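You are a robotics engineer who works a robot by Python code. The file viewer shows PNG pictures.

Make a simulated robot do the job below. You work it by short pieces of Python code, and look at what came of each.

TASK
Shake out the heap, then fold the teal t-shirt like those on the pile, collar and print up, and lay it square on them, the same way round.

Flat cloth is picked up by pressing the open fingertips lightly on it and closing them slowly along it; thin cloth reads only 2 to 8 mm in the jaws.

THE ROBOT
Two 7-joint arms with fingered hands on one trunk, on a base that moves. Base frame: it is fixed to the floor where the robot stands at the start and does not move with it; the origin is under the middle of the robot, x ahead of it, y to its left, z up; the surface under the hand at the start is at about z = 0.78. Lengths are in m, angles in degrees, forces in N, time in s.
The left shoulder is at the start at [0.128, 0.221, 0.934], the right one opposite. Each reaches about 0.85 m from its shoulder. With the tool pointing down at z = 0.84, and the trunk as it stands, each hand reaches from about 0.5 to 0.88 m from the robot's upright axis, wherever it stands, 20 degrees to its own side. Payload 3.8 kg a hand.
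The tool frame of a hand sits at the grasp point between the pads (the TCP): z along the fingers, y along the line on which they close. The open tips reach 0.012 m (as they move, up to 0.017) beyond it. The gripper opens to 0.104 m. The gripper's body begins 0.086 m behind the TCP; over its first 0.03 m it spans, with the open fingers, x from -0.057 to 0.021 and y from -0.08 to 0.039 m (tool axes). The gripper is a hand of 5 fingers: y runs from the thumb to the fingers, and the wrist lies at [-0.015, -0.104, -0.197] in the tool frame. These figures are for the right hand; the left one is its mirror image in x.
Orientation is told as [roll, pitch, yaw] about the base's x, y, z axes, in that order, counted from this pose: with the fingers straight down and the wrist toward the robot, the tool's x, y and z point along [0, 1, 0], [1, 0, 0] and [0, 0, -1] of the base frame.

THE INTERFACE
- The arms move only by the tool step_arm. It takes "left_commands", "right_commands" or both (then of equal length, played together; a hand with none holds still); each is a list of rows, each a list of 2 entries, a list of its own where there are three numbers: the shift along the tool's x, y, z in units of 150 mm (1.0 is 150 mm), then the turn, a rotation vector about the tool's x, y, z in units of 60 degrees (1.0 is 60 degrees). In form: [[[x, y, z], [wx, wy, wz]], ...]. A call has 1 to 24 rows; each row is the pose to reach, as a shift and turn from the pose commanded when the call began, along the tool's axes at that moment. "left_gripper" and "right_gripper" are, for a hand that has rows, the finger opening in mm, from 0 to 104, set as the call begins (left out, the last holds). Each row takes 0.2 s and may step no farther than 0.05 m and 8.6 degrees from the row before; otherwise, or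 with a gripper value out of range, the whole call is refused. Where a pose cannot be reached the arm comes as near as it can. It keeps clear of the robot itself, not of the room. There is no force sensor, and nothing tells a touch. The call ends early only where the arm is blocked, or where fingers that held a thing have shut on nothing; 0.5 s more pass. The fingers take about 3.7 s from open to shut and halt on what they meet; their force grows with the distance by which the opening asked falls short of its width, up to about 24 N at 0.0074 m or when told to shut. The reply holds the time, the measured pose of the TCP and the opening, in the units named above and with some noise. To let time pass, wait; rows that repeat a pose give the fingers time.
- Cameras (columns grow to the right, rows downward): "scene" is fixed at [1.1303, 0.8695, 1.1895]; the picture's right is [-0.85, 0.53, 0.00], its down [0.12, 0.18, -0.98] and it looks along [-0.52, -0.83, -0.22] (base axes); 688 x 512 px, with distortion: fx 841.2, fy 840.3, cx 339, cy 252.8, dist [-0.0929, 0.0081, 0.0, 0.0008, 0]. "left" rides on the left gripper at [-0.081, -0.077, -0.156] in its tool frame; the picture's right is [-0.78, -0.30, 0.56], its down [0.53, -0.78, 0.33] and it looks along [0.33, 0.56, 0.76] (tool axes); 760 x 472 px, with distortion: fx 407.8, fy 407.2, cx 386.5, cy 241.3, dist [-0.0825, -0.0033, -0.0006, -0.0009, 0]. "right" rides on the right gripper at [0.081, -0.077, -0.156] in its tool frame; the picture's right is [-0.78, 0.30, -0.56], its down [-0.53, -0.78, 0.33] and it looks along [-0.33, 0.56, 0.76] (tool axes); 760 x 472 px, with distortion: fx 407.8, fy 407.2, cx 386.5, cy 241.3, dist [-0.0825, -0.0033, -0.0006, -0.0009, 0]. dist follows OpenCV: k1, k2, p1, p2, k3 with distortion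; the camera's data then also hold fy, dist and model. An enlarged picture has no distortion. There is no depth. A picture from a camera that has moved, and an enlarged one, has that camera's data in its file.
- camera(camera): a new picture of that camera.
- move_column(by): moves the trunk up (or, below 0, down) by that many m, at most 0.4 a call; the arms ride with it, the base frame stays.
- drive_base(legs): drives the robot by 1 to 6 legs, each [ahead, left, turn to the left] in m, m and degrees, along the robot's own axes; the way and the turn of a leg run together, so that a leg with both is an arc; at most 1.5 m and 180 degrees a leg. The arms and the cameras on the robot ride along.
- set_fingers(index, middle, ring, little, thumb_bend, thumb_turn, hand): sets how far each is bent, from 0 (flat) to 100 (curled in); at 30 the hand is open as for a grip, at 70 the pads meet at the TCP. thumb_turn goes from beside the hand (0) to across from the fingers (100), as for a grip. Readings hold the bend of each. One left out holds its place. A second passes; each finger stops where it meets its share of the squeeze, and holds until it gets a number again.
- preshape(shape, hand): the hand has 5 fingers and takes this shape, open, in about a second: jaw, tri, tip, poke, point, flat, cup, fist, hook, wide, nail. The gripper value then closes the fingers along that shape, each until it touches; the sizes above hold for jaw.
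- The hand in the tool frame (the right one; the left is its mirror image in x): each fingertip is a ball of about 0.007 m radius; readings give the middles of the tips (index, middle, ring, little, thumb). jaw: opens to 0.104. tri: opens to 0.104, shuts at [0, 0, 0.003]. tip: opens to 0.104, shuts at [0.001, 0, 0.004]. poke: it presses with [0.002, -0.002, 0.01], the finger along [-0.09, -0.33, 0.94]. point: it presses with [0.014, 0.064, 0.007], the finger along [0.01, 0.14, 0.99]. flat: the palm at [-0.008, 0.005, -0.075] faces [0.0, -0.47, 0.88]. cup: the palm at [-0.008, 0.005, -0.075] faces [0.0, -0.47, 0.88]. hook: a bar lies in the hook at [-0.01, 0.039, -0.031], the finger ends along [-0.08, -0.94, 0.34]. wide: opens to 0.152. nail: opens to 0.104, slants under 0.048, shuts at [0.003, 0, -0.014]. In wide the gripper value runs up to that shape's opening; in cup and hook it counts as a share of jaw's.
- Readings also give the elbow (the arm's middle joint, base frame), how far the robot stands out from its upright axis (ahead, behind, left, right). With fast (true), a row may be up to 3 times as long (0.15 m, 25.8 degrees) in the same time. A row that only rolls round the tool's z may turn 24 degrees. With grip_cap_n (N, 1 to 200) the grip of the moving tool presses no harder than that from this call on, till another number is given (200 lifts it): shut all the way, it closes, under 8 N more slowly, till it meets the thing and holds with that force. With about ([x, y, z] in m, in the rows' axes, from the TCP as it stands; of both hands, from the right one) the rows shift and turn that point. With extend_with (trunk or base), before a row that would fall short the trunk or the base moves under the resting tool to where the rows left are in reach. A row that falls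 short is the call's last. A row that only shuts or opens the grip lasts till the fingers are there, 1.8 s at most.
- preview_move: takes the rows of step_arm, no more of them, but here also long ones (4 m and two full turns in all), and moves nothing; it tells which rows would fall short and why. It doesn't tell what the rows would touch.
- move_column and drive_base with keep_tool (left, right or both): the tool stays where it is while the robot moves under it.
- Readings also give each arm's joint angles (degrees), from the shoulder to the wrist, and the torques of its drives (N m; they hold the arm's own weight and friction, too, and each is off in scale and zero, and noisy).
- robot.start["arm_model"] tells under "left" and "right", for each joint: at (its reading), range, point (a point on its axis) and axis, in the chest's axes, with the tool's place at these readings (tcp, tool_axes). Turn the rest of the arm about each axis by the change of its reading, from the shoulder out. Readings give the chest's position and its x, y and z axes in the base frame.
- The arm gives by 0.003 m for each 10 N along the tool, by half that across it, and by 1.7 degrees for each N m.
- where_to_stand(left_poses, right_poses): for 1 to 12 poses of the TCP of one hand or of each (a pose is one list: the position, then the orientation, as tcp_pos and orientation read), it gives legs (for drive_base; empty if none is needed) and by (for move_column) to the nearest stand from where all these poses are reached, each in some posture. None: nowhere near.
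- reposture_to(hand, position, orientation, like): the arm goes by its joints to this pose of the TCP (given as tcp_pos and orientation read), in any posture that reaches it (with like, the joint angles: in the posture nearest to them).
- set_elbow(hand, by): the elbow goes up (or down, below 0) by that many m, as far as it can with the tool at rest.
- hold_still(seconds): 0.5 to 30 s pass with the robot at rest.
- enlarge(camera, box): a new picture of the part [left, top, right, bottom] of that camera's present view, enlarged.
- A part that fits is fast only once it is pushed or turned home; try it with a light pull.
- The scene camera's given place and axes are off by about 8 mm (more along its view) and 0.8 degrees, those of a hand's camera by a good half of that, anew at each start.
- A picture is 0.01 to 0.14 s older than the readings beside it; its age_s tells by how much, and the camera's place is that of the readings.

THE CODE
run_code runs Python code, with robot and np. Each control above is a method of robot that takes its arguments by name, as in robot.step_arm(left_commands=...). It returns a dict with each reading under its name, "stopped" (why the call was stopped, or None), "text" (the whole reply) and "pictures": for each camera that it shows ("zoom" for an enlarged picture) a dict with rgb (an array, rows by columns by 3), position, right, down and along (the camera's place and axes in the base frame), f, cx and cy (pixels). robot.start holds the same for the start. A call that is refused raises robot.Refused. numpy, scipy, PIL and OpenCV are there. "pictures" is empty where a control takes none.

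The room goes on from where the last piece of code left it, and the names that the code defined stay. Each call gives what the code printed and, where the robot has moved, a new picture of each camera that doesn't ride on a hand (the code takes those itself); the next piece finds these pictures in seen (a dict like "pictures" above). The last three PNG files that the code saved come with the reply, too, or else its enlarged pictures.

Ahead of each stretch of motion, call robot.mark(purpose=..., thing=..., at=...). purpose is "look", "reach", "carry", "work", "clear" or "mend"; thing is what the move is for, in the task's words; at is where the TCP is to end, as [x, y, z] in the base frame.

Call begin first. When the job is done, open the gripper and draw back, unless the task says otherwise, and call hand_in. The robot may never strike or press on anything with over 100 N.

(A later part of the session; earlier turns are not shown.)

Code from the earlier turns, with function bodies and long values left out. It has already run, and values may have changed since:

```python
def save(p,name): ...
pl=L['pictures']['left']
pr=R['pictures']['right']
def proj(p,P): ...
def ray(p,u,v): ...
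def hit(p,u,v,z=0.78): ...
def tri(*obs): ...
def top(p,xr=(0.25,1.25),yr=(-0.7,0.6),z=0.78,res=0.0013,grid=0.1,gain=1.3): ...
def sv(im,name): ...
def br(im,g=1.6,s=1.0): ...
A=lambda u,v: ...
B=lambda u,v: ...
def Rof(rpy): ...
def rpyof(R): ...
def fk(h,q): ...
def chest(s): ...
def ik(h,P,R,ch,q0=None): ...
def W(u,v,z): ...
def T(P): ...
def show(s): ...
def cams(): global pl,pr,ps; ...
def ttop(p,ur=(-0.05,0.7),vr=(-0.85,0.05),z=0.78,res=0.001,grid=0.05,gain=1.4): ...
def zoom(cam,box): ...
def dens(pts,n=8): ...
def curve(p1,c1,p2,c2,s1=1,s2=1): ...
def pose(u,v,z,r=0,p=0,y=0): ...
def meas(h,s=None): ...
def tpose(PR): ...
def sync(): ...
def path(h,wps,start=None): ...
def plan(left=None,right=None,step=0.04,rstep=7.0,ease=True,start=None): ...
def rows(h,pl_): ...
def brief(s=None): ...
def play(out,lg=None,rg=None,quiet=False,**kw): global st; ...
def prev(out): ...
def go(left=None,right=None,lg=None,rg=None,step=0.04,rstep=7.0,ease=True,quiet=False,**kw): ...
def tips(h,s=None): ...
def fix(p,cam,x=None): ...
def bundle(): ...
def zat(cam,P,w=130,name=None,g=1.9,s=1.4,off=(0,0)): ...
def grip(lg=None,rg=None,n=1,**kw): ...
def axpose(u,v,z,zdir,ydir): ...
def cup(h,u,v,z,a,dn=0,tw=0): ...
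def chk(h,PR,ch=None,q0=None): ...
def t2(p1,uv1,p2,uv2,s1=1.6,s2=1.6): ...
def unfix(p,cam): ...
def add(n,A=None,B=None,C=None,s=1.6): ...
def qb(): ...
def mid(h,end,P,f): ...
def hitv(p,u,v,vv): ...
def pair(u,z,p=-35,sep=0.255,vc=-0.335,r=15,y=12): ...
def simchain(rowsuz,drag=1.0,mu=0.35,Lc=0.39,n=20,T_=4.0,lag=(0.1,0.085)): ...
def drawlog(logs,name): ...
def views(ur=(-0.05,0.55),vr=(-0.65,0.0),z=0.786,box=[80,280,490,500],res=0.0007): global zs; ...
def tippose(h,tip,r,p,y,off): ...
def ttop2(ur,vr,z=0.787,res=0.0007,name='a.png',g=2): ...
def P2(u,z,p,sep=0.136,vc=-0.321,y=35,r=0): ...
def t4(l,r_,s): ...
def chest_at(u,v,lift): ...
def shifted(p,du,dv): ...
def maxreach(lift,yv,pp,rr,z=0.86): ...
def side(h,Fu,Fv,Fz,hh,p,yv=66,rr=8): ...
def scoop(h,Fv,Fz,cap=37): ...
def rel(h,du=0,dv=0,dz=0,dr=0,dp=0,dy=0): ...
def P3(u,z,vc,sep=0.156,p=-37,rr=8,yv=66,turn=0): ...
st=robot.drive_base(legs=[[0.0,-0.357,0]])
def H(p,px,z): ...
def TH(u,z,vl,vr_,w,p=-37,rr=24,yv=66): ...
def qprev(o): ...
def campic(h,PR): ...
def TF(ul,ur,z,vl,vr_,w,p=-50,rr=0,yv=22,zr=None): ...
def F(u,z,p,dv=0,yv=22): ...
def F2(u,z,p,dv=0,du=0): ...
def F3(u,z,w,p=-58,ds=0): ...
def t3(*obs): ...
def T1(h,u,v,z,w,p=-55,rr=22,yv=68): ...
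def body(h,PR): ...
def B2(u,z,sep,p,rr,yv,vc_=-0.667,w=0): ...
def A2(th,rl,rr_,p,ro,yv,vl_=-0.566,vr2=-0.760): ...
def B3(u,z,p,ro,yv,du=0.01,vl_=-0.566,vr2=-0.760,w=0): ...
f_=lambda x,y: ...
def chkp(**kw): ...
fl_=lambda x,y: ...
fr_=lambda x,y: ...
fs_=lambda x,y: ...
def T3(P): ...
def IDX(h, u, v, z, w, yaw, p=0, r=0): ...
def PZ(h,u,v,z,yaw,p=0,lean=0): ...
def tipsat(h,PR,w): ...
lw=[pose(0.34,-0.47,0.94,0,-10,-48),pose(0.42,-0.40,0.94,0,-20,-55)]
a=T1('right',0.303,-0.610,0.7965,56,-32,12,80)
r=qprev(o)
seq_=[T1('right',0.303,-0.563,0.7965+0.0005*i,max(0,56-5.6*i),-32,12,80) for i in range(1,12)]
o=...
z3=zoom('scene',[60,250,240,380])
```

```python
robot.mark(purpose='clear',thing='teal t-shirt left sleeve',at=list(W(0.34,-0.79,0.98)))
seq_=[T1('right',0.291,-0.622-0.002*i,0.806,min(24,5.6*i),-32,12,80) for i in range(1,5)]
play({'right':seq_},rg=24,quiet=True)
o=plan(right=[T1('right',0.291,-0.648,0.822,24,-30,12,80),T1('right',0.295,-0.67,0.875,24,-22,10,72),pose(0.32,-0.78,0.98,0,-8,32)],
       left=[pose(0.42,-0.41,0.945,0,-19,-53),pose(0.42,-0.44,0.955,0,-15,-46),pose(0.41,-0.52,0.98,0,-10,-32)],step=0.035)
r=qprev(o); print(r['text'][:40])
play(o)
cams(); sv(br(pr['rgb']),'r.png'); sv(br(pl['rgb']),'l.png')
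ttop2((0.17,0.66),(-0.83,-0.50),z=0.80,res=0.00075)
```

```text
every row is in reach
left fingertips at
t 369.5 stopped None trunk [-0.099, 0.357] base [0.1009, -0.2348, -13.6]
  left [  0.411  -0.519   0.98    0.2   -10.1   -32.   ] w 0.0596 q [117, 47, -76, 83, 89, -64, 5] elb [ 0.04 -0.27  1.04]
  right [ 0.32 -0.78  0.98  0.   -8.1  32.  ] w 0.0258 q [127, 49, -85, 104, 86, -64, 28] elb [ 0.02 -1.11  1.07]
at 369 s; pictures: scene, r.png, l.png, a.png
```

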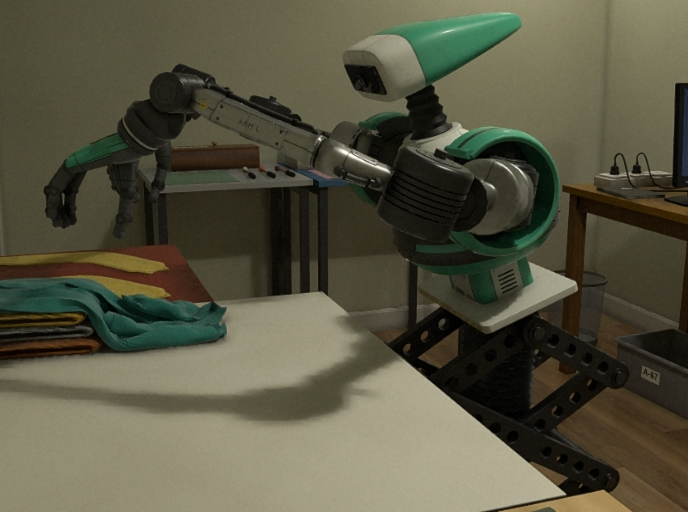

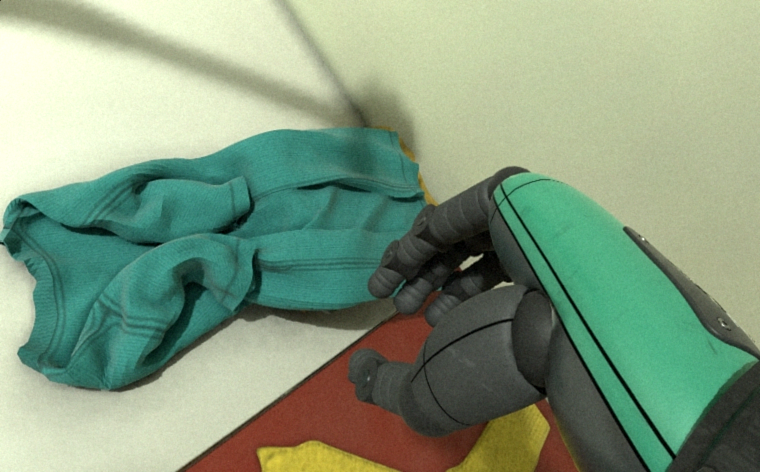

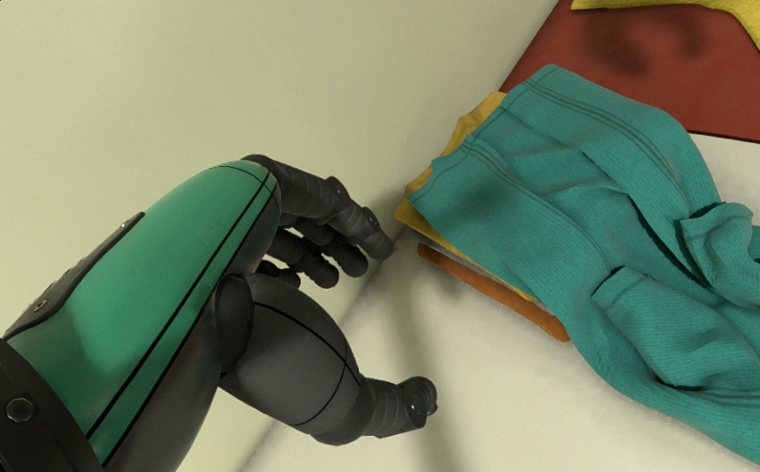

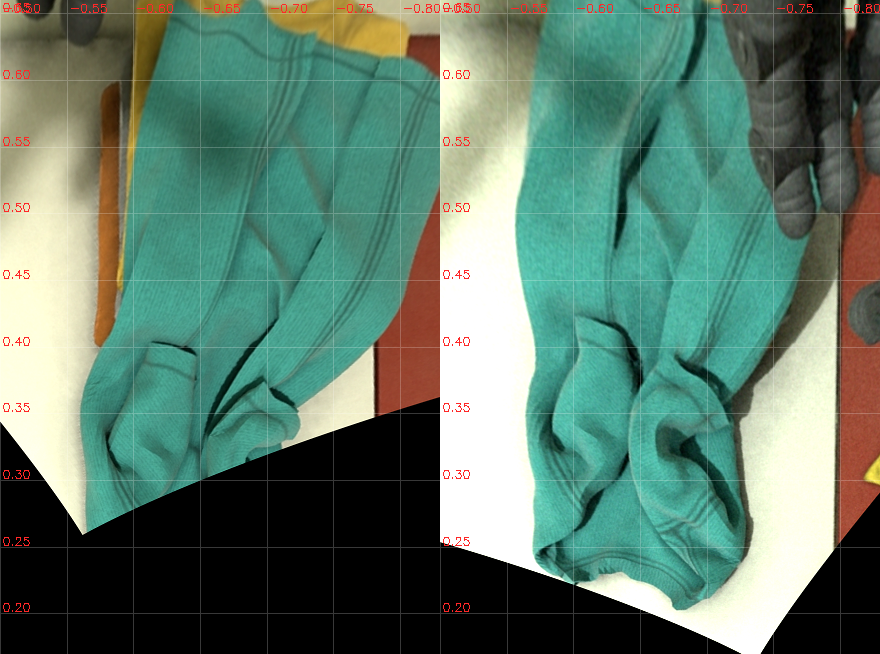

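```python
aL=T1('left',0.572,-0.560,0.856,50,-45,25,70); aR=T1('right',0.528,-0.835,0.838,56,-45,25,66)
eL=T1('left',0.578,-0.585,0.856,0,-45,25,70); eR=T1('right',0.585,-0.752,0.858,0,-45,25,72)
gL=T1('left',0.572,-0.612,0.851,50,-45,25,70)
for h_,x,w_ in [('left',aL,50),('right',aR,56),('left',eL,0),('right',eR,0)]: print(h_,tipsat(h_,x,w_).tolist(),body(h_,x))
o=plan(left=[T1('left',0.52,-0.53,0.92,50,-32,16,56),T1('left',0.565,-0.55,0.875,50,-45,25,70),aL],
       right=[T1('right',0.44,-0.84,0.93,56,-30,14,52),T1('right',0.522,-0.845,0.865,56,-45,25,66),aR],step=0.04)
r=qprev(o); print(len(o['left']),r['text'][:300])
print(qprev({'left':[aL,gL,eL],'right':[aR,aR,eR]})['text'][:400])
```

```text
left [[0.584, -0.608, 0.9], [0.597, -0.597, 0.905], [0.607, -0.586, 0.913], [0.611, -0.572, 0.927], [0.572, -0.561, 0.857]] {'cam': [0.403, -0.506, 0.903], 'wrist': [0.443, -0.413, 0.939], 'heel': [0.497, -0.482, 0.889]}
right [[0.545, -0.785, 0.886], [0.557, -0.795, 0.891], [0.566, -0.808, 0.899], [0.569, -0.822, 0.913], [0.528, -0.834, 0.839]] {'cam': [0.356, -0.875, 0.887], 'wrist': [0.39, -0.971, 0.923], 'heel': [0.449, -0.906, 0.873]}
left [[0.578, -0.599, 0.865], [0.591, -0.589, 0.87], [0.601, -0.577, 0.877], [0.605, -0.564, 0.891], [0.578, -0.586, 0.857]] {'cam': [0.403, -0.515, 0.885], 'wrist': [0.443, -0.421, 0.921], 'heel': [0.497, -0.49, 0.871]}
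right [[0.584, -0.738, 0.867], [0.597, -0.747, 0.872], [0.608, -0.759, 0.879], [0.612, -0.772, 0.893], [0.585, -0.751, 0.859]] {'cam': [0.412, -0.829, 0.887], 'wrist': [0.456, -0.92, 0.923], 'heel': [0.508, -0.849, 0.873]}
9 left hand would fall short: row 9 (row 9: the arm is stretched; short by 0.007 m and 0.0 degrees; the last pose is in reach with the trunk moved by -0.05 m; with extend_with the robot looks for a place from which the rows are in reach)
left fingertips at the last pose, as now bent (base frame): [[0.
left hand would fall short: row 1, 3 (row 1: the arm is stretched; short by 0.003 m and 1.0 degrees; the last pose is in reach with the trunk moved by -0.05 m; with extend_with the robot looks for a place from which the rows are in reach)
right hand would fall short: row 3 (row 3: the arm is stretched; short by 0.02 m and 1.0 degrees; the last pose is in reach with the trunk moved by -0.05 m; with
at 369 s; pictures: scene
```

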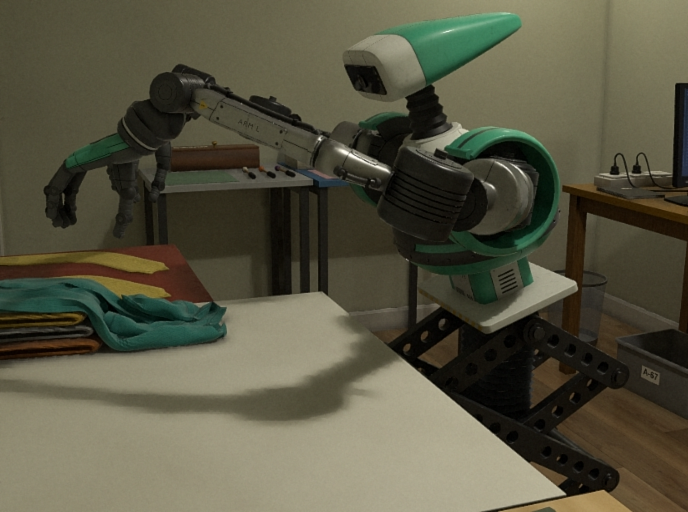

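```python
for yv_,rr_,p_ in [(60,25,-45),(55,22,-45),(60,30,-45)]:
    aL=T1('left',0.572,-0.560,0.856,50,p_,rr_,yv_); aR=T1('right',0.528,-0.835,0.838,56,p_,rr_,yv_-8)
    eL=T1('left',0.582,-0.585,0.858,0,p_,rr_,yv_); eR=T1('right',0.588,-0.752,0.86,0,p_,rr_,yv_+2)
    gL=T1('left',0.572,-0.612,0.851,50,p_,rr_,yv_)
    print(yv_,rr_,qprev({'left':[aL,gL,eL],'right':[aR,aR,eR]})['text'][:150]); print(tipsat('left',eL,0).tolist(),body('left',eL),body('right',eR))
```

```text
60 25 every row is in reach
left fingertips at the last pose, as now bent (base frame): [[0.969, -0.371, 0.888], [0.982, -0.361, 0.893], [0.993, -0.352, 0.9
[[0.584, -0.599, 0.867], [0.595, -0.587, 0.872], [0.603, -0.574, 0.879], [0.605, -0.56, 0.893], [0.583, -0.586, 0.859]] {'cam': [0.397, -0.546, 0.887], 'wrist': [0.42, -0.447, 0.923], 'heel': [0.486, -0.506, 0.873]} {'cam': [0.405, -0.797, 0.889], 'wrist': [0.431, -0.895, 0.925], 'heel': [0.495, -0.834, 0.875]}
55 22 every row is in reach
left fingertips at the last pose, as now bent (base frame): [[0.971, -0.37, 0.888], [0.985, -0.36, 0.892], [0.995, -0.35, 0.899]
[[0.585, -0.599, 0.867], [0.596, -0.586, 0.871], [0.603, -0.572, 0.878], [0.604, -0.558, 0.892], [0.583, -0.586, 0.859]] {'cam': [0.396, -0.555, 0.892], 'wrist': [0.416, -0.454, 0.926], 'heel': [0.483, -0.51, 0.875]} {'cam': [0.404, -0.789, 0.894], 'wrist': [0.426, -0.889, 0.928], 'heel': [0.491, -0.83, 0.877]}
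60 30 every row is in reach
left fingertips at the last pose, as now bent (base frame): [[0.969, -0.371, 0.887], [0.982, -0.361, 0.893], [0.991, -0.351, 0.9
[[0.585, -0.599, 0.866], [0.595, -0.587, 0.872], [0.601, -0.573, 0.881], [0.601, -0.559, 0.895], [0.583, -0.586, 0.859]] {'cam': [0.394, -0.558, 0.878], 'wrist': [0.409, -0.459, 0.918], 'heel': [0.481, -0.512, 0.871]} {'cam': [0.401, -0.785, 0.88], 'wrist': [0.419, -0.884, 0.92], 'heel': [0.489, -0.828, 0.873]}
at 369 s; pictures: scene
```

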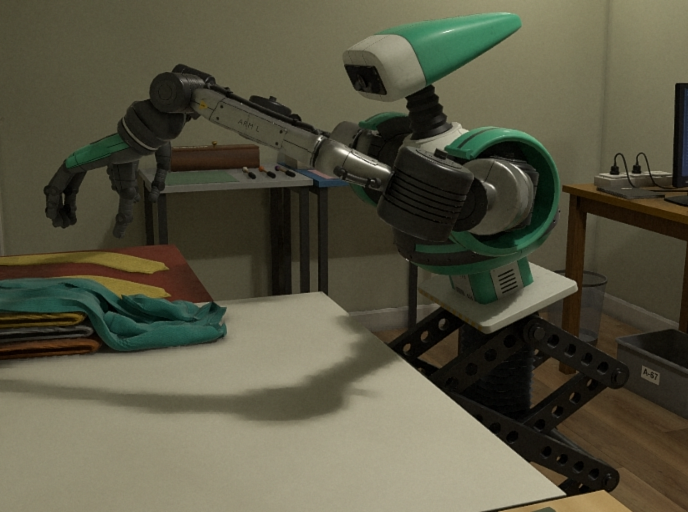

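```python
p_,rr_,yv_=-42,19,55
aL=T1('left',0.568,-0.562,0.857,50,p_,rr_,yv_); aR=T1('right',0.522,-0.835,0.838,56,p_,rr_,yv_)
eL=T1('left',0.582,-0.585,0.858,0,p_,rr_,yv_); eR=T1('right',0.586,-0.752,0.86,0,p_,rr_,yv_)
print(qprev({'left':[aL,eL],'right':[aR,eR]})['text'][:150]); print(body('left',eL),body('right',eR))
o=plan(left=[T1('left',0.51,-0.535,0.925,50,-30,12,48),T1('left',0.56,-0.552,0.877,50,p_,rr_,yv_),aL],
       right=[T1('right',0.44,-0.84,0.93,56,-28,11,46),T1('right',0.516,-0.843,0.865,56,p_,rr_,yv_),aR],step=0.04)
r=qprev(o); print(len(o['left']),r['text'][:200])
if r['text'].startswith('every row'):
    robot.mark(purpose='mend',thing='teal t-shirt hem',at=list(aL[0]))
    play(o,lg=50,rg=56)
    cams(); sv(br(pr['rgb']),'r.png'); sv(br(pl['rgb']),'l.png')
```

```text
every row is in reach
left fingertips at the last pose, as now bent (base frame): [[0.972, -0.371, 0.886], [0.985, -0.362, 0.89], [0.997, -0.352, 0.89
{'cam': [0.4, -0.549, 0.904], 'wrist': [0.425, -0.45, 0.938], 'heel': [0.487, -0.507, 0.883]} {'cam': [0.404, -0.788, 0.906], 'wrist': [0.429, -0.887, 0.94], 'heel': [0.491, -0.83, 0.885]}
8 every row is in reach
left fingertips at the last pose, as now bent (base frame): [[0.97, -0.363, 0.902], [0.984, -0.354, 0.906], [0.995, -0.344, 0.913], [1.001, -0.33, 0.926], [0.954, -0.307, 0.854]]
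t 372.3 stopped None trunk [-0.099, 0.357] base [0.1009, -0.2348, -13.6]
  left [  0.581  -0.581   0.881  19.1   -42.    -55.   ] w 0.0499 q [91, 20, -50, 40, 112, -32, -74] elb [ 0.1  -0.39  0.93]
  right [  0.537  -0.813   0.865 -19.    -41.9    55.   ] w 0.0529 q [87, 34, -61, 62, 116, -22, -64] elb [ 0.06 -1.05  0.92]
at 372 s; pictures: scene, r.png, l.png
```

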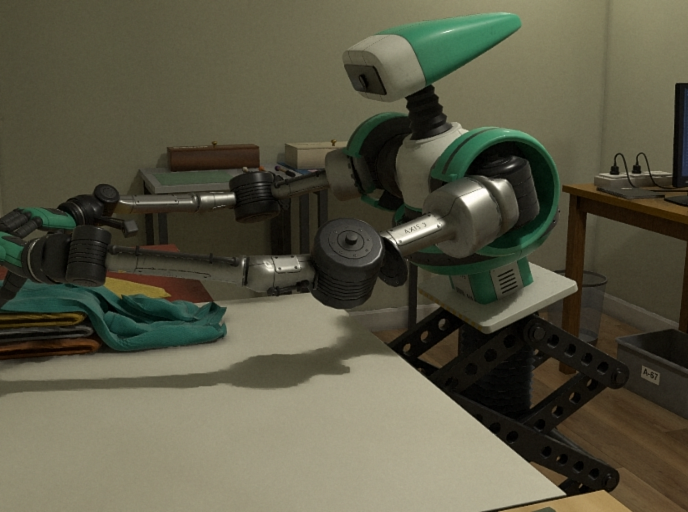

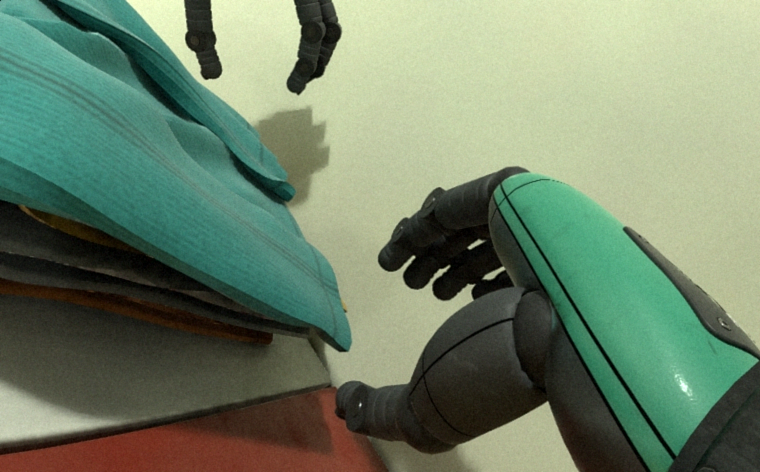

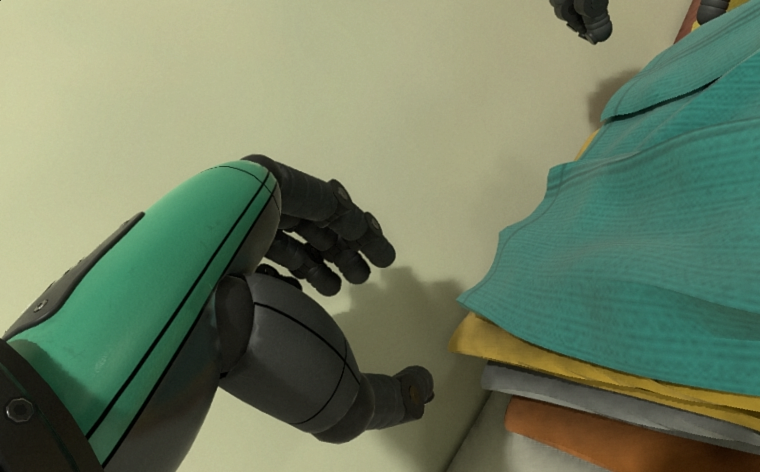

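```python
for z in (0.825,0.835,0.845): print('R',z,[T3(hit(pr,x,y,z)).tolist() for x,y in [(349,349),(300,325),(240,297),(150,262)]])
for z in (0.843,0.85): print('L',z,[T3(hit(pl,x,y,z)).tolist() for x,y in [(458,299),(520,335),(600,368),(700,392)]])
for z in (0.838,0.843): print('Y',z,[T3(hit(pl,x,y,z)).tolist() for x,y in [(449,348),(520,362),(600,384),(700,408)]])
print('pile right orange',[T3(hit(pr,x,y,0.782)).tolist() for x,y in [(270,343),(150,318),(20,295)]])
print('pile left orange',[T3(hit(pl,x,y,0.782)).tolist() for x,y in [(507,428),(600,462)]])
print([T3(x).tolist() for x in tips('right')],[T3(x).tolist() for x in tips('left')])
```

```text
R 0.825 [[0.59, -0.804, 0.825], [0.545, -0.788, 0.825], [0.504, -0.775, 0.825], [0.459, -0.766, 0.825]]
R 0.835 [[0.56, -0.81, 0.835], [0.521, -0.797, 0.835], [0.485, -0.785, 0.835], [0.446, -0.777, 0.835]]
R 0.845 [[0.53, -0.817, 0.845], [0.496, -0.805, 0.845], [0.466, -0.795, 0.845], [0.432, -0.788, 0.845]]
L 0.843 [[0.618, -0.624, 0.843], [0.533, -0.596, 0.843], [0.487, -0.585, 0.843], [0.457, -0.58, 0.843]]
L 0.85 [[0.597, -0.616, 0.85], [0.52, -0.591, 0.85], [0.478, -0.58, 0.85], [0.451, -0.577, 0.85]]
Y 0.838 [[0.602, -0.593, 0.838], [0.533, -0.588, 0.838], [0.49, -0.582, 0.838], [0.459, -0.579, 0.838]]
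Y 0.843 [[0.589, -0.589, 0.843], [0.524, -0.585, 0.843], [0.484, -0.58, 0.843], [0.455, -0.577, 0.843]]
pile right orange [[0.591, -0.769, 0.782], [0.501, -0.755, 0.782], [0.444, -0.75, 0.782]]
pile left orange [[0.608, -0.578, 0.782], [0.537, -0.577, 0.782]]
[[0.55, -0.786, 0.884], [0.561, -0.799, 0.888], [0.57, -0.811, 0.896], [0.573, -0.826, 0.91], [0.523, -0.834, 0.84]] [[0.593, -0.605, 0.898], [0.604, -0.594, 0.901], [0.613, -0.582, 0.909], [0.615, -0.567, 0.922], [0.569, -0.562, 0.856]]
at 372 s; pictures: none, as the robot has not moved
```

```python
R_=lambda u,v,z,w,yv=55: T1('right',u,v,z,w,-42,19,yv)
o=plan(right=[R_(0.527,-0.825,0.819,53),R_(0.537,-0.790,0.819,53),R_(0.539,-0.785,0.828,53)],step=0.013)
r=qprev(o); print(r['text'][:100])
play(o)
cams(); z1=zoom('right',[200,200,520,440]); sv(br(z1['rgb']),'r.png')
```

```text
every row is in reach
right fingertips at the last pose, as now bent (base frame): [[0.912, -0.481, 
t 374.1 stopped None trunk [-0.099, 0.357] base [0.1009, -0.2349, -13.6]
  left [  0.581  -0.581   0.881  19.1   -42.    -55.1  ] w 0.0499 q [91, 20, -50, 40, 112, -32, -74] elb [ 0.1  -0.39  0.93]
  right [  0.553  -0.765   0.854 -19.1   -41.8    55.   ] w 0.0529 q [88, 25, -62, 55, 113, -21, -64] elb [ 0.08 -1.01  0.92]
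at 374 s; pictures: scene, r.png
```

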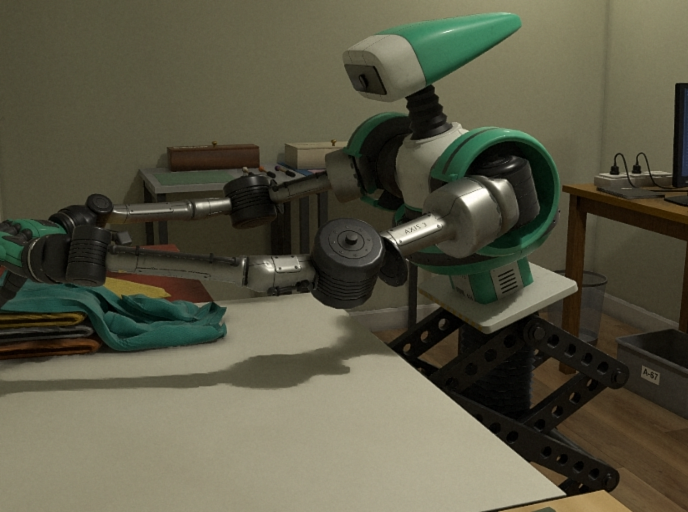

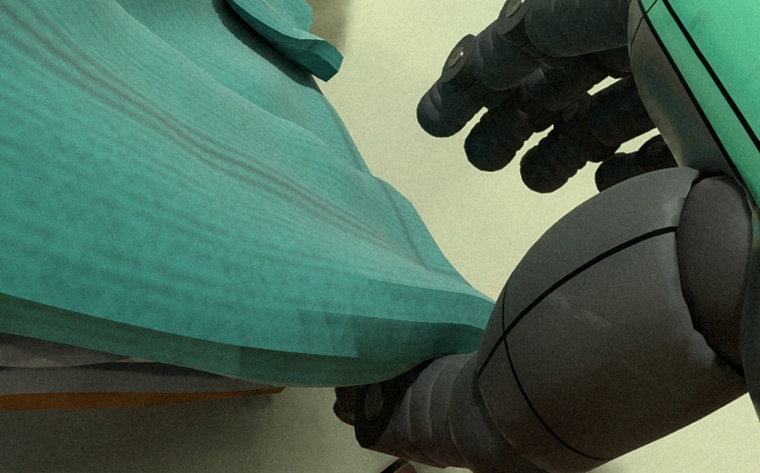

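```python
seq_=[R_(0.539+0.003*min(1,i/5),-0.785+0.008*min(1,i/6),0.828+0.022*min(1,i/5),max(0,53-5.6*i)) for i in range(1,12)]
play({'right':seq_},rg=0)
cams(); z1=zoom('right',[200,200,520,440]); sv(br(z1['rgb']),'r.png'); sv(br(pl['rgb']),'l.png'); print(st['right_fingertips'])
```

```text
t 376.8 stopped None trunk [-0.099, 0.357] base [0.1009, -0.2348, -13.6]
  left [  0.581  -0.581   0.881  19.1   -42.    -55.1  ] w 0.0499 q [91, 20, -50, 41, 112, -32, -74] elb [ 0.1  -0.39  0.93]
  right [  0.544  -0.772   0.859 -19.    -41.9    55.   ] w 0.0 q [89, 29, -65, 59, 114, -19, -62] elb [ 0.08 -1.03  0.92]
[[0.0062, 0.0052, 0.0051], [-0.0141, 0.0043, 0.0052], [-0.0279, -0.0016, -0.0003], [-0.0426, 0.0023, -0.0116], [-0.0012, -0.0087, 0.0038]]
at 377 s; pictures: scene, r.png, l.png
```

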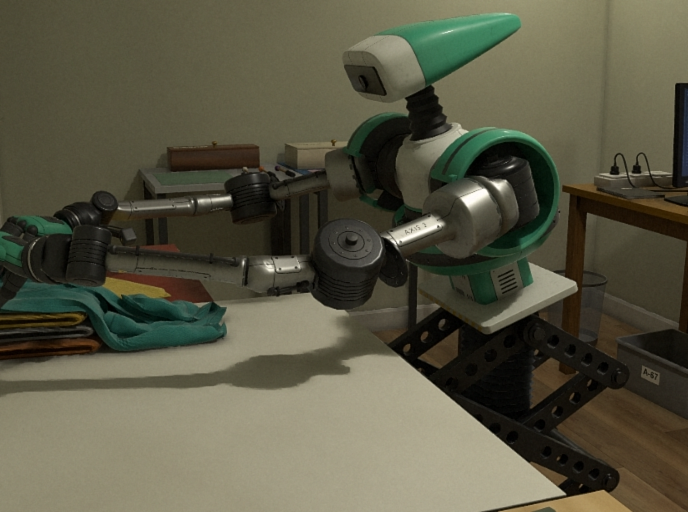

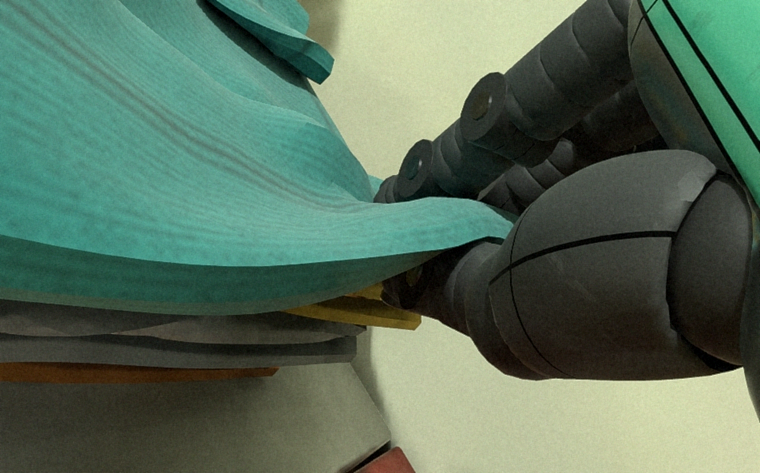

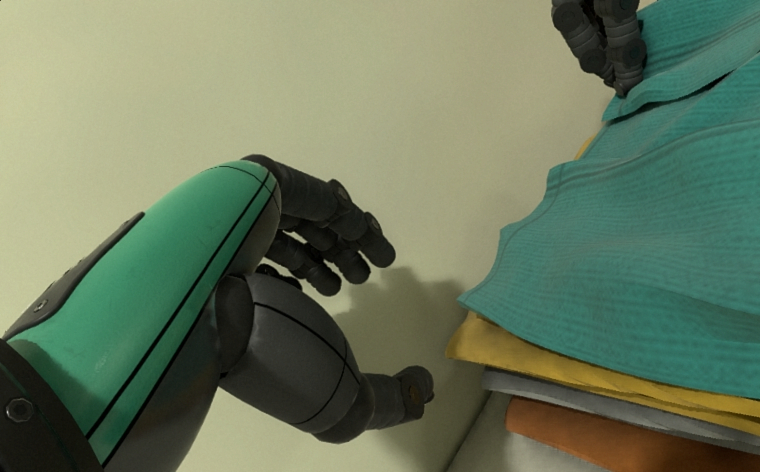

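```python
o=plan(right=[R_(0.545,-0.777,0.864,0),R_(0.566,-0.763,0.866,0,57),R_(0.586,-0.745,0.860,0,58)],step=0.012)
r=qprev(o); print(r['text'][:100])
robot.mark(purpose='mend',thing='teal t-shirt hem',at=list(o['right'][-1][0]))
if r['text'].startswith('every row'): play(o)
cams(); sv(br(pr['rgb']),'r.png'); sv(br(pl['rgb']),'l.png'); print(st['right_fingertips']); z3=zoom('scene',[0,250,240,380]); sv(br(z3['rgb']),'s.png')
```

```text
every row is in reach
right fingertips at the last pose, as now bent (base frame): [[0.935, -0.479, 
t 378.8 stopped None trunk [-0.099, 0.357] base [0.1009, -0.2348, -13.6]
  left [  0.581  -0.581   0.881  19.1   -42.    -55.1  ] w 0.0499 q [91, 20, -50, 41, 112, -32, -74] elb [ 0.1  -0.39  0.93]
  right [  0.588  -0.74    0.868 -19.1   -41.9    57.8  ] w 0.0 q [95, 8, -51, 25, 120, -33, -86] elb [ 0.11 -0.93  0.95]
[[0.0062, 0.0052, 0.0051], [-0.0141, 0.0043, 0.0052], [-0.0279, -0.0016, -0.0003], [-0.0426, 0.0023, -0.0116], [-0.0017, -0.0072, 0.004]]
at 379 s; pictures: scene, r.png, l.png, s.png
```

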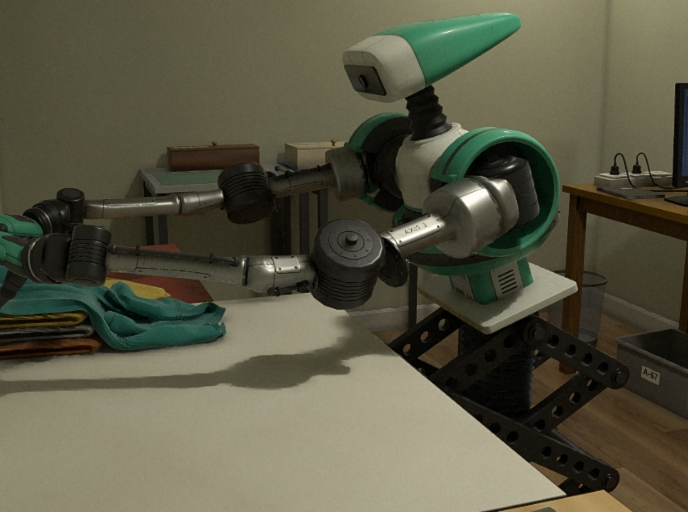

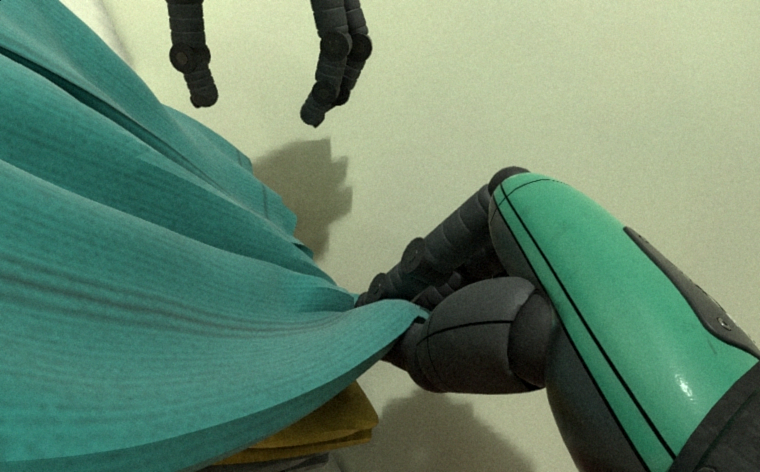

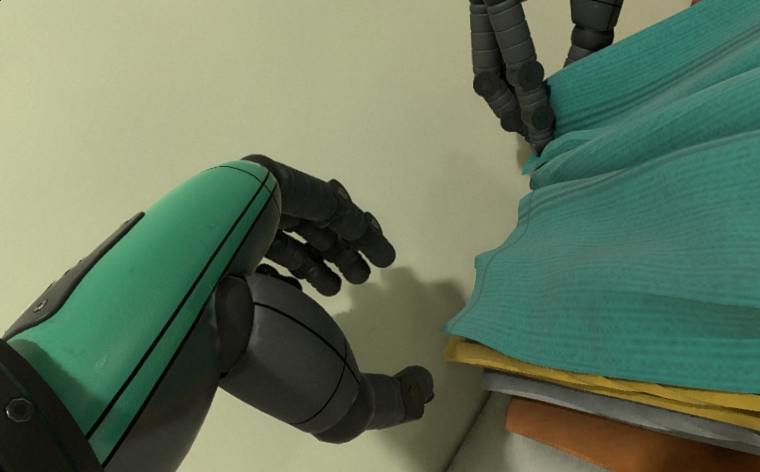

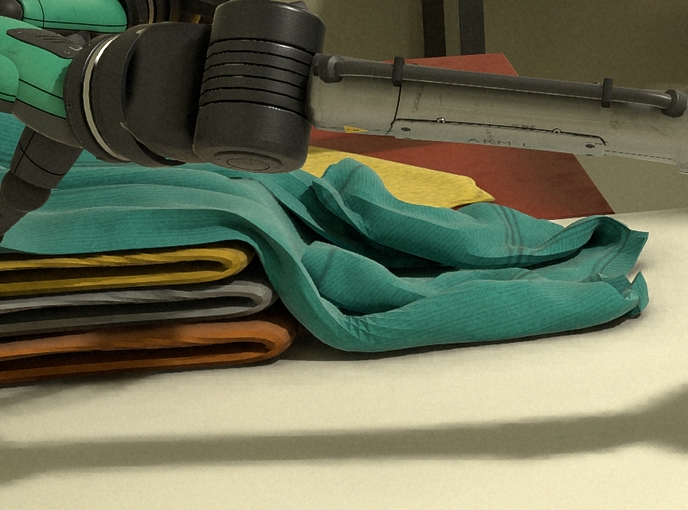

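```python
robot.mark(purpose='clear',thing='teal t-shirt hem',at=list(W(0.39,-0.80,0.98)))
seq_=[R_(0.586,-0.745,0.860-0.002*min(i,3),min(30,5.6*i),58) for i in range(1,6)]
r=qprev({'right':seq_}); print(r['text'][:100])
play({'right':seq_},rg=30,quiet=True)
o=plan(right=[R_(0.584,-0.765,0.853,30,58),R_(0.577,-0.80,0.85,30,57),T1('right',0.53,-0.835,0.89,30,-36,15,52),pose(0.40,-0.805,0.985,0,-9,31)],
       left=[T1('left',0.567,-0.556,0.862,50,-42,19,55),T1('left',0.56,-0.54,0.875,50,-41,18,54),T1('left',0.52,-0.525,0.91,50,-34,14,50),pose(0.40,-0.535,0.985,0,-9,-31)],step=0.035)
r=qprev(o); print(r['text'][:100])
if r['text'].startswith('every row'): play(o)
cams(); sv(br(pr['rgb']),'r.png'); sv(br(pl['rgb']),'l.png')
ttop2((0.30,0.66),(-0.83,-0.50),z=0.848,res=0.00065)
```

```text
every row is in reach
right fingertips at the last pose, as now bent (base frame): [[0.942, -0.472, 
every row is in reach
left fingertips at the last pose, as now bent (base frame): [[0.817, -0.271, 0
t 383.4 stopped None trunk [-0.099, 0.357] base [0.1009, -0.2348, -13.6]
  left [  0.401  -0.534   0.986  -0.     -9.1   -31.1  ] w 0.0499 q [118, 46, -76, 85, 88, -65, 9] elb [ 0.04 -0.28  1.04]
  right [ 0.401 -0.804  0.985  0.    -9.3   31.   ] w 0.0292 q [125, 42, -86, 84, 90, -61, 15] elb [ 0.05 -1.09  1.07]
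at 383 s; pictures: scene, r.png, l.png, a.png
```

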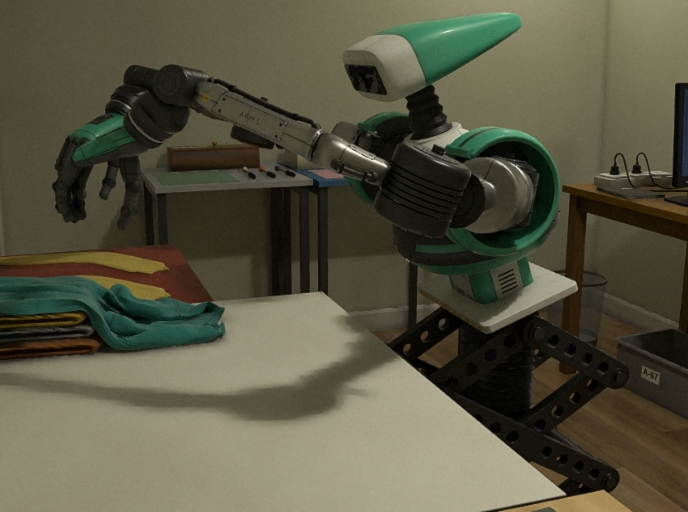

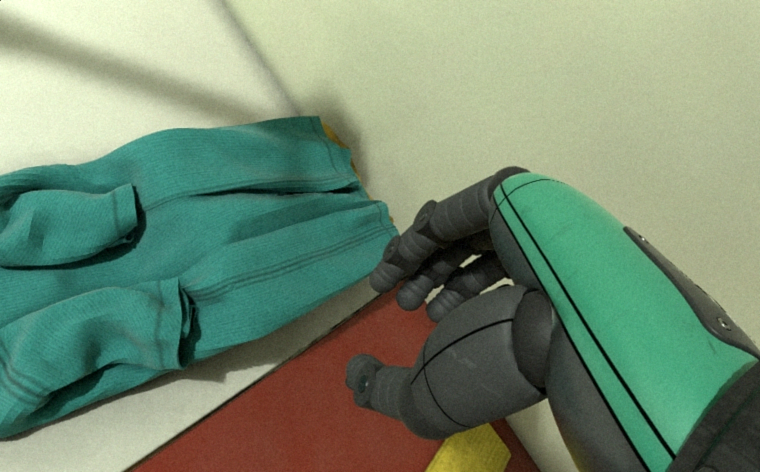

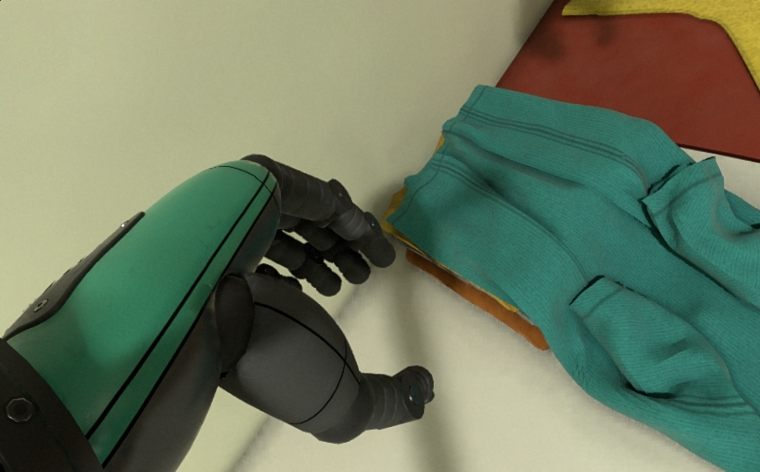

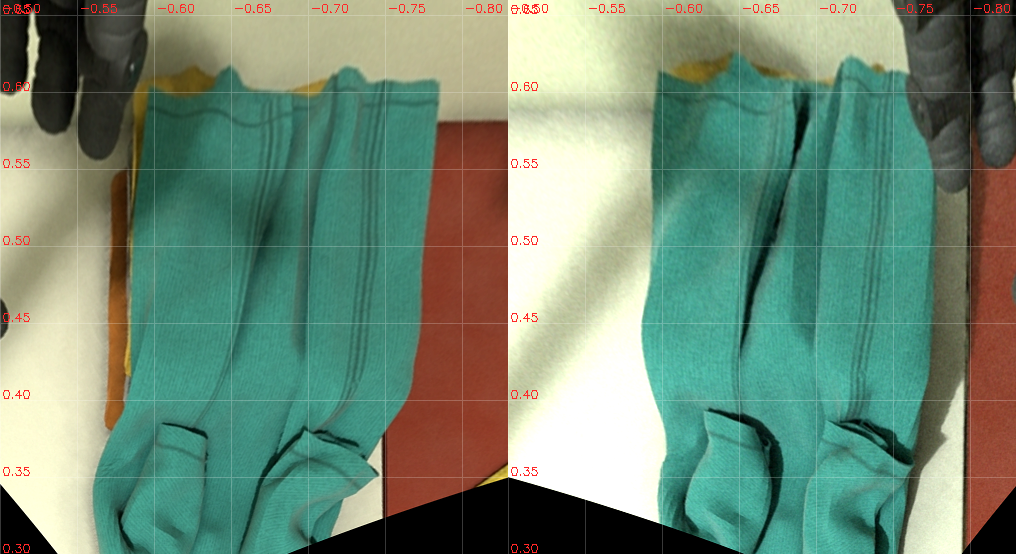

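```python
robot.mark(purpose='reach',thing='teal t-shirt shoulders',at=list(W(0.25,-0.76,0.92)))
o=plan(left=[pose(0.26,-0.535,0.92,0,-16,-32)],right=[pose(0.26,-0.775,0.92,0,-16,32)])
r=qprev(o); print(r['text'][:200])
if r['text'].startswith('every row'): play(o,lg=56,rg=56)
cams(); sv(br(pr['rgb']),'r.png'); sv(br(pl['rgb']),'l.png')
ttop2((0.17,0.45),(-0.80,-0.52),z=0.80,res=0.00055)
```

```text
every row is in reach
left fingertips at the last pose, as now bent (base frame): [[0.68, -0.239, 0.925], [0.693, -0.227, 0.925], [0.704, -0.216, 0.928], [0.713, -0.203, 0.941], [0.641, -0.19, 0.908]]
t 384.9 stopped None trunk [-0.099, 0.357] base [0.1008, -0.2348, -13.6]
  left [  0.26   -0.534   0.92    0.    -16.1   -31.8  ] w 0.0547 q [112, 75, -77, 128, 77, -53, 29] elb [-0.07 -0.2   1.01]
  right [  0.26   -0.775   0.92   -0.1   -16.2    32.1  ] w 0.0552 q [123, 62, -90, 128, 69, -53, 44] elb [-0.02 -1.16  1.04]
at 385 s; pictures: scene, r.png, l.png, a.png
```

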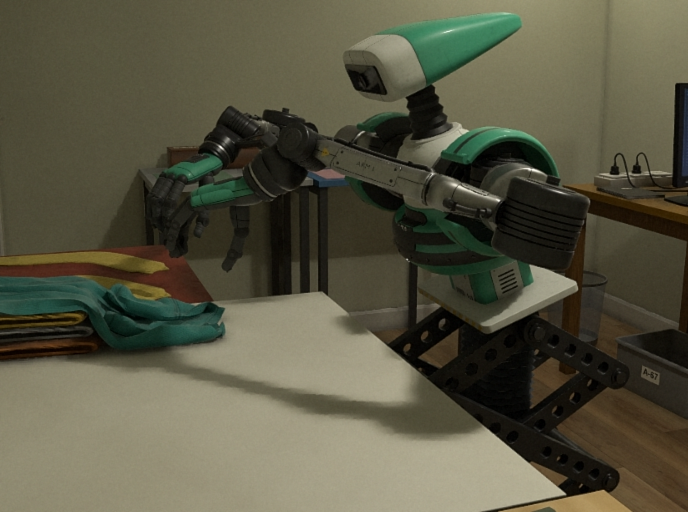

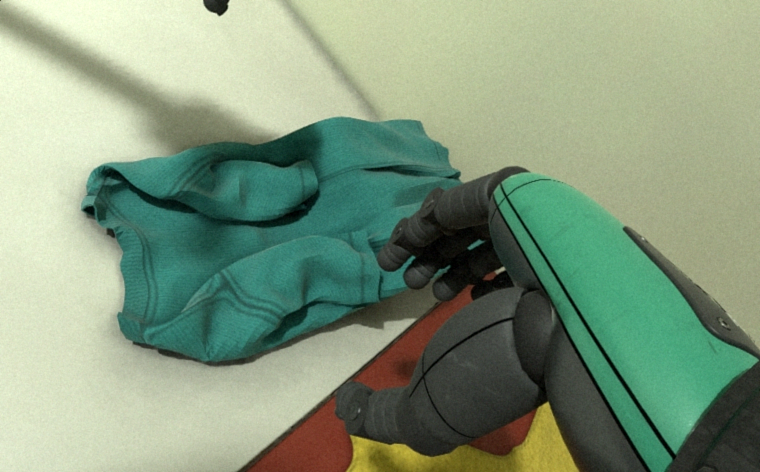

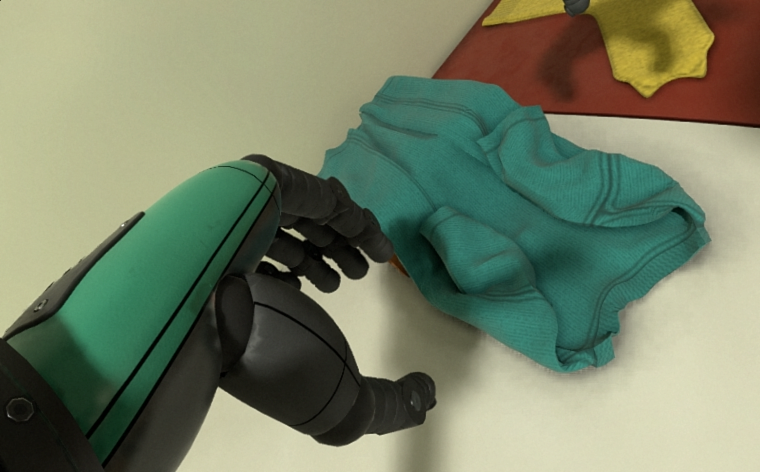

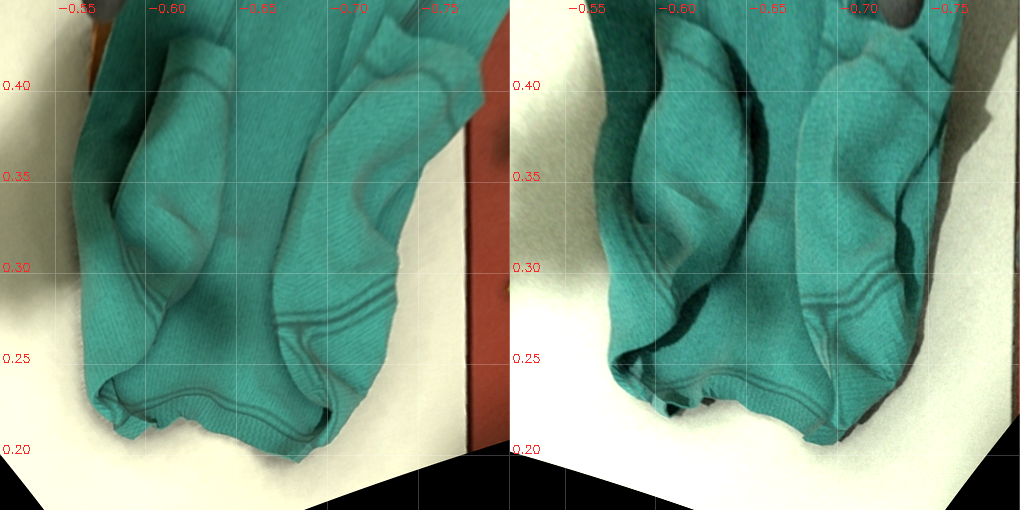

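```python
z1=zoom('right',[50,130,330,380]); z2=zoom('left',[480,140,730,390]); z3=zoom('scene',[100,270,240,370])
sv(br(z1['rgb']),'r.png'); sv(br(z2['rgb']),'l.png'); sv(br(z3['rgb']),'s.png')
```

```text
at 385 s; pictures: r.png, l.png, s.png
```

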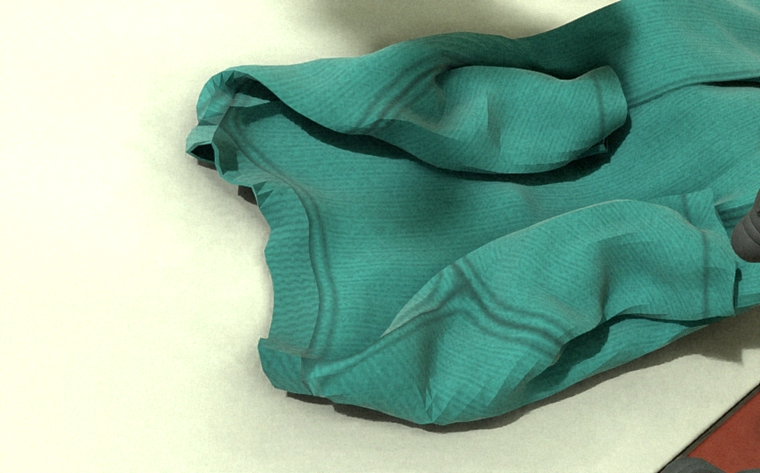

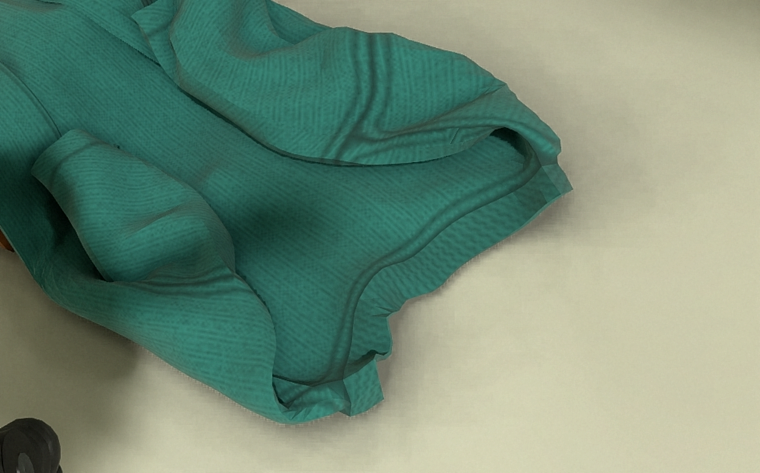

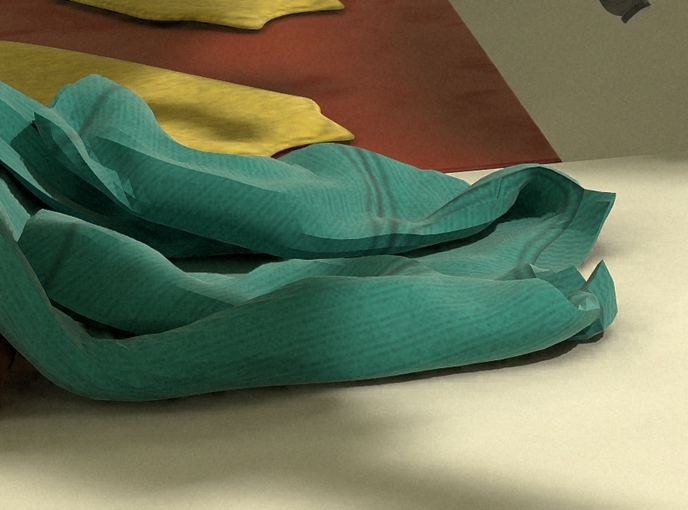

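```python
def SH(ul,vl,ur,vr,z,w,p,yv=30):
    return {'left':T1('left',ul,vl,z,w,p,0,yv),'right':T1('right',ur,vr,z,w,p,0,yv)}
def seqof(L_): return {'left':[x['left'] for x in L_],'right':[x['right'] for x in L_]}
A0=SH(0.205,-0.565,0.192,-0.733,0.80,34,-35); A1=SH(0.255,-0.590,0.243,-0.707,0.789,34,-35)
print(tipsat('left',A1['left'],34).tolist(),body('left',A1['left']),body('right',A1['right']))
print(qprev(seqof([A0,A1]))['text'][:400])
for p_ in (-5,-10,-15,-20,-25):
    for u_ in (0.55,0.57):
        E=SH(u_,-0.615,u_,-0.729,0.875,0,p_,32)
        t_=qprev(seqof([SH(0.40,-0.61,0.40,-0.725,1.0,0,-20,30),E]))['text']
        print(p_,u_,t_[:230].replace('\n',' | ') if not t_.startswith('every') else 'ok', body('left',E['left'])['cam'],body('right',E['right'])['cam'])
```

```text
[[0.288, -0.616, 0.817], [0.296, -0.601, 0.817], [0.303, -0.585, 0.82], [0.305, -0.569, 0.832], [0.256, -0.591, 0.79]] {'cam': [0.099, -0.593, 0.89], 'wrist': [0.107, -0.488, 0.908], 'heel': [0.165, -0.538, 0.842]} {'cam': [0.087, -0.704, 0.89], 'wrist': [0.095, -0.809, 0.908], 'heel': [0.153, -0.759, 0.842]}
every row is in reach
left fingertips at the last pose, as now bent (base frame): [[0.677, -0.303, 0.823], [0.689, -0.291, 0.823], [0.698, -0.278, 0.825], [0.705, -0.263, 0.837], [0.639, -0.258, 0.783]]
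right fingertips at the last pose, as now bent (base frame): [[0.652, -0.355, 0.823], [0.657, -0.371, 0.823], [0.659, -0.388, 0.826], [0.658, -0.403, 0.837], [0.597, -0.377, 0.783]]
-5 0.55 left hand would fall short: row 2 (row 2: the arm is stretched; short by 0.028 m and 2.0 degrees; no clear posture reaches the last pose from here; it does with the base 0.1 m ahead and 0.0 to the left; it does with the tool turne [0.437, -0.64, 1.027] [0.437, -0.704, 1.027]
-5 0.57 left hand would fall short: row 2 (row 2: the arm is stretched; short by 0.047 m and 3.0 degrees; no clear posture reaches the last pose from here; it does with the base 0.1 m ahead and 0.0 to the left; with extend_with the robot  [0.457, -0.64, 1.027] [0.457, -0.704, 1.027]
-10 0.55 left hand would fall short: row 2 (row 2: the arm is stretched; short by 0.011 m and 1.0 degrees; the last pose is in reach with the trunk moved by -0.05 m; with extend_with the robot looks for a place from which the rows are in r [0.426, -0.633, 1.02] [0.426, -0.711, 1.02]
-10 0.57 left hand would fall short: row 2 (row 2: the arm is stretched; short by 0.032 m and 1.0 degrees; no clear posture reaches the last pose from here; it does with the base 0.1 m ahead and 0.0 to the left; it does with the tool turne [0.446, -0.633, 1.02] [0.446, -0.711, 1.02]
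-15 0.55 ok [0.416, -0.627, 1.011] [0.416, -0.717, 1.011]
-15 0.57 left hand would fall short: row 2 (row 2: the arm is stretched; short by 0.018 m and 0.0 degrees; the last pose is in reach with the trunk moved by -0.05 m; with extend_with the robot looks for a place from which the rows are in r [0.436, -0.627, 1.011] [0.436, -0.717, 1.011]
-20 0.55 ok [0.406, -0.621, 1.001] [0.406, -0.723, 1.001]
-20 0.57 right hand would fall short: row 2 (row 2: the arm is stretched; short by 0.008 m and 0.0 degrees; the last pose is in reach with the trunk moved by -0.05 m; with extend_with the robot looks for a place from which the rows are in  [0.426, -0.621, 1.001] [0.426, -0.723, 1.001]
-25 0.55 ok [0.397, -0.615, 0.99] [0.397, -0.729, 0.99]
-25 0.57 ok [0.417, -0.615, 0.99] [0.417, -0.729, 0.99]
at 385 s; pictures: scene
```

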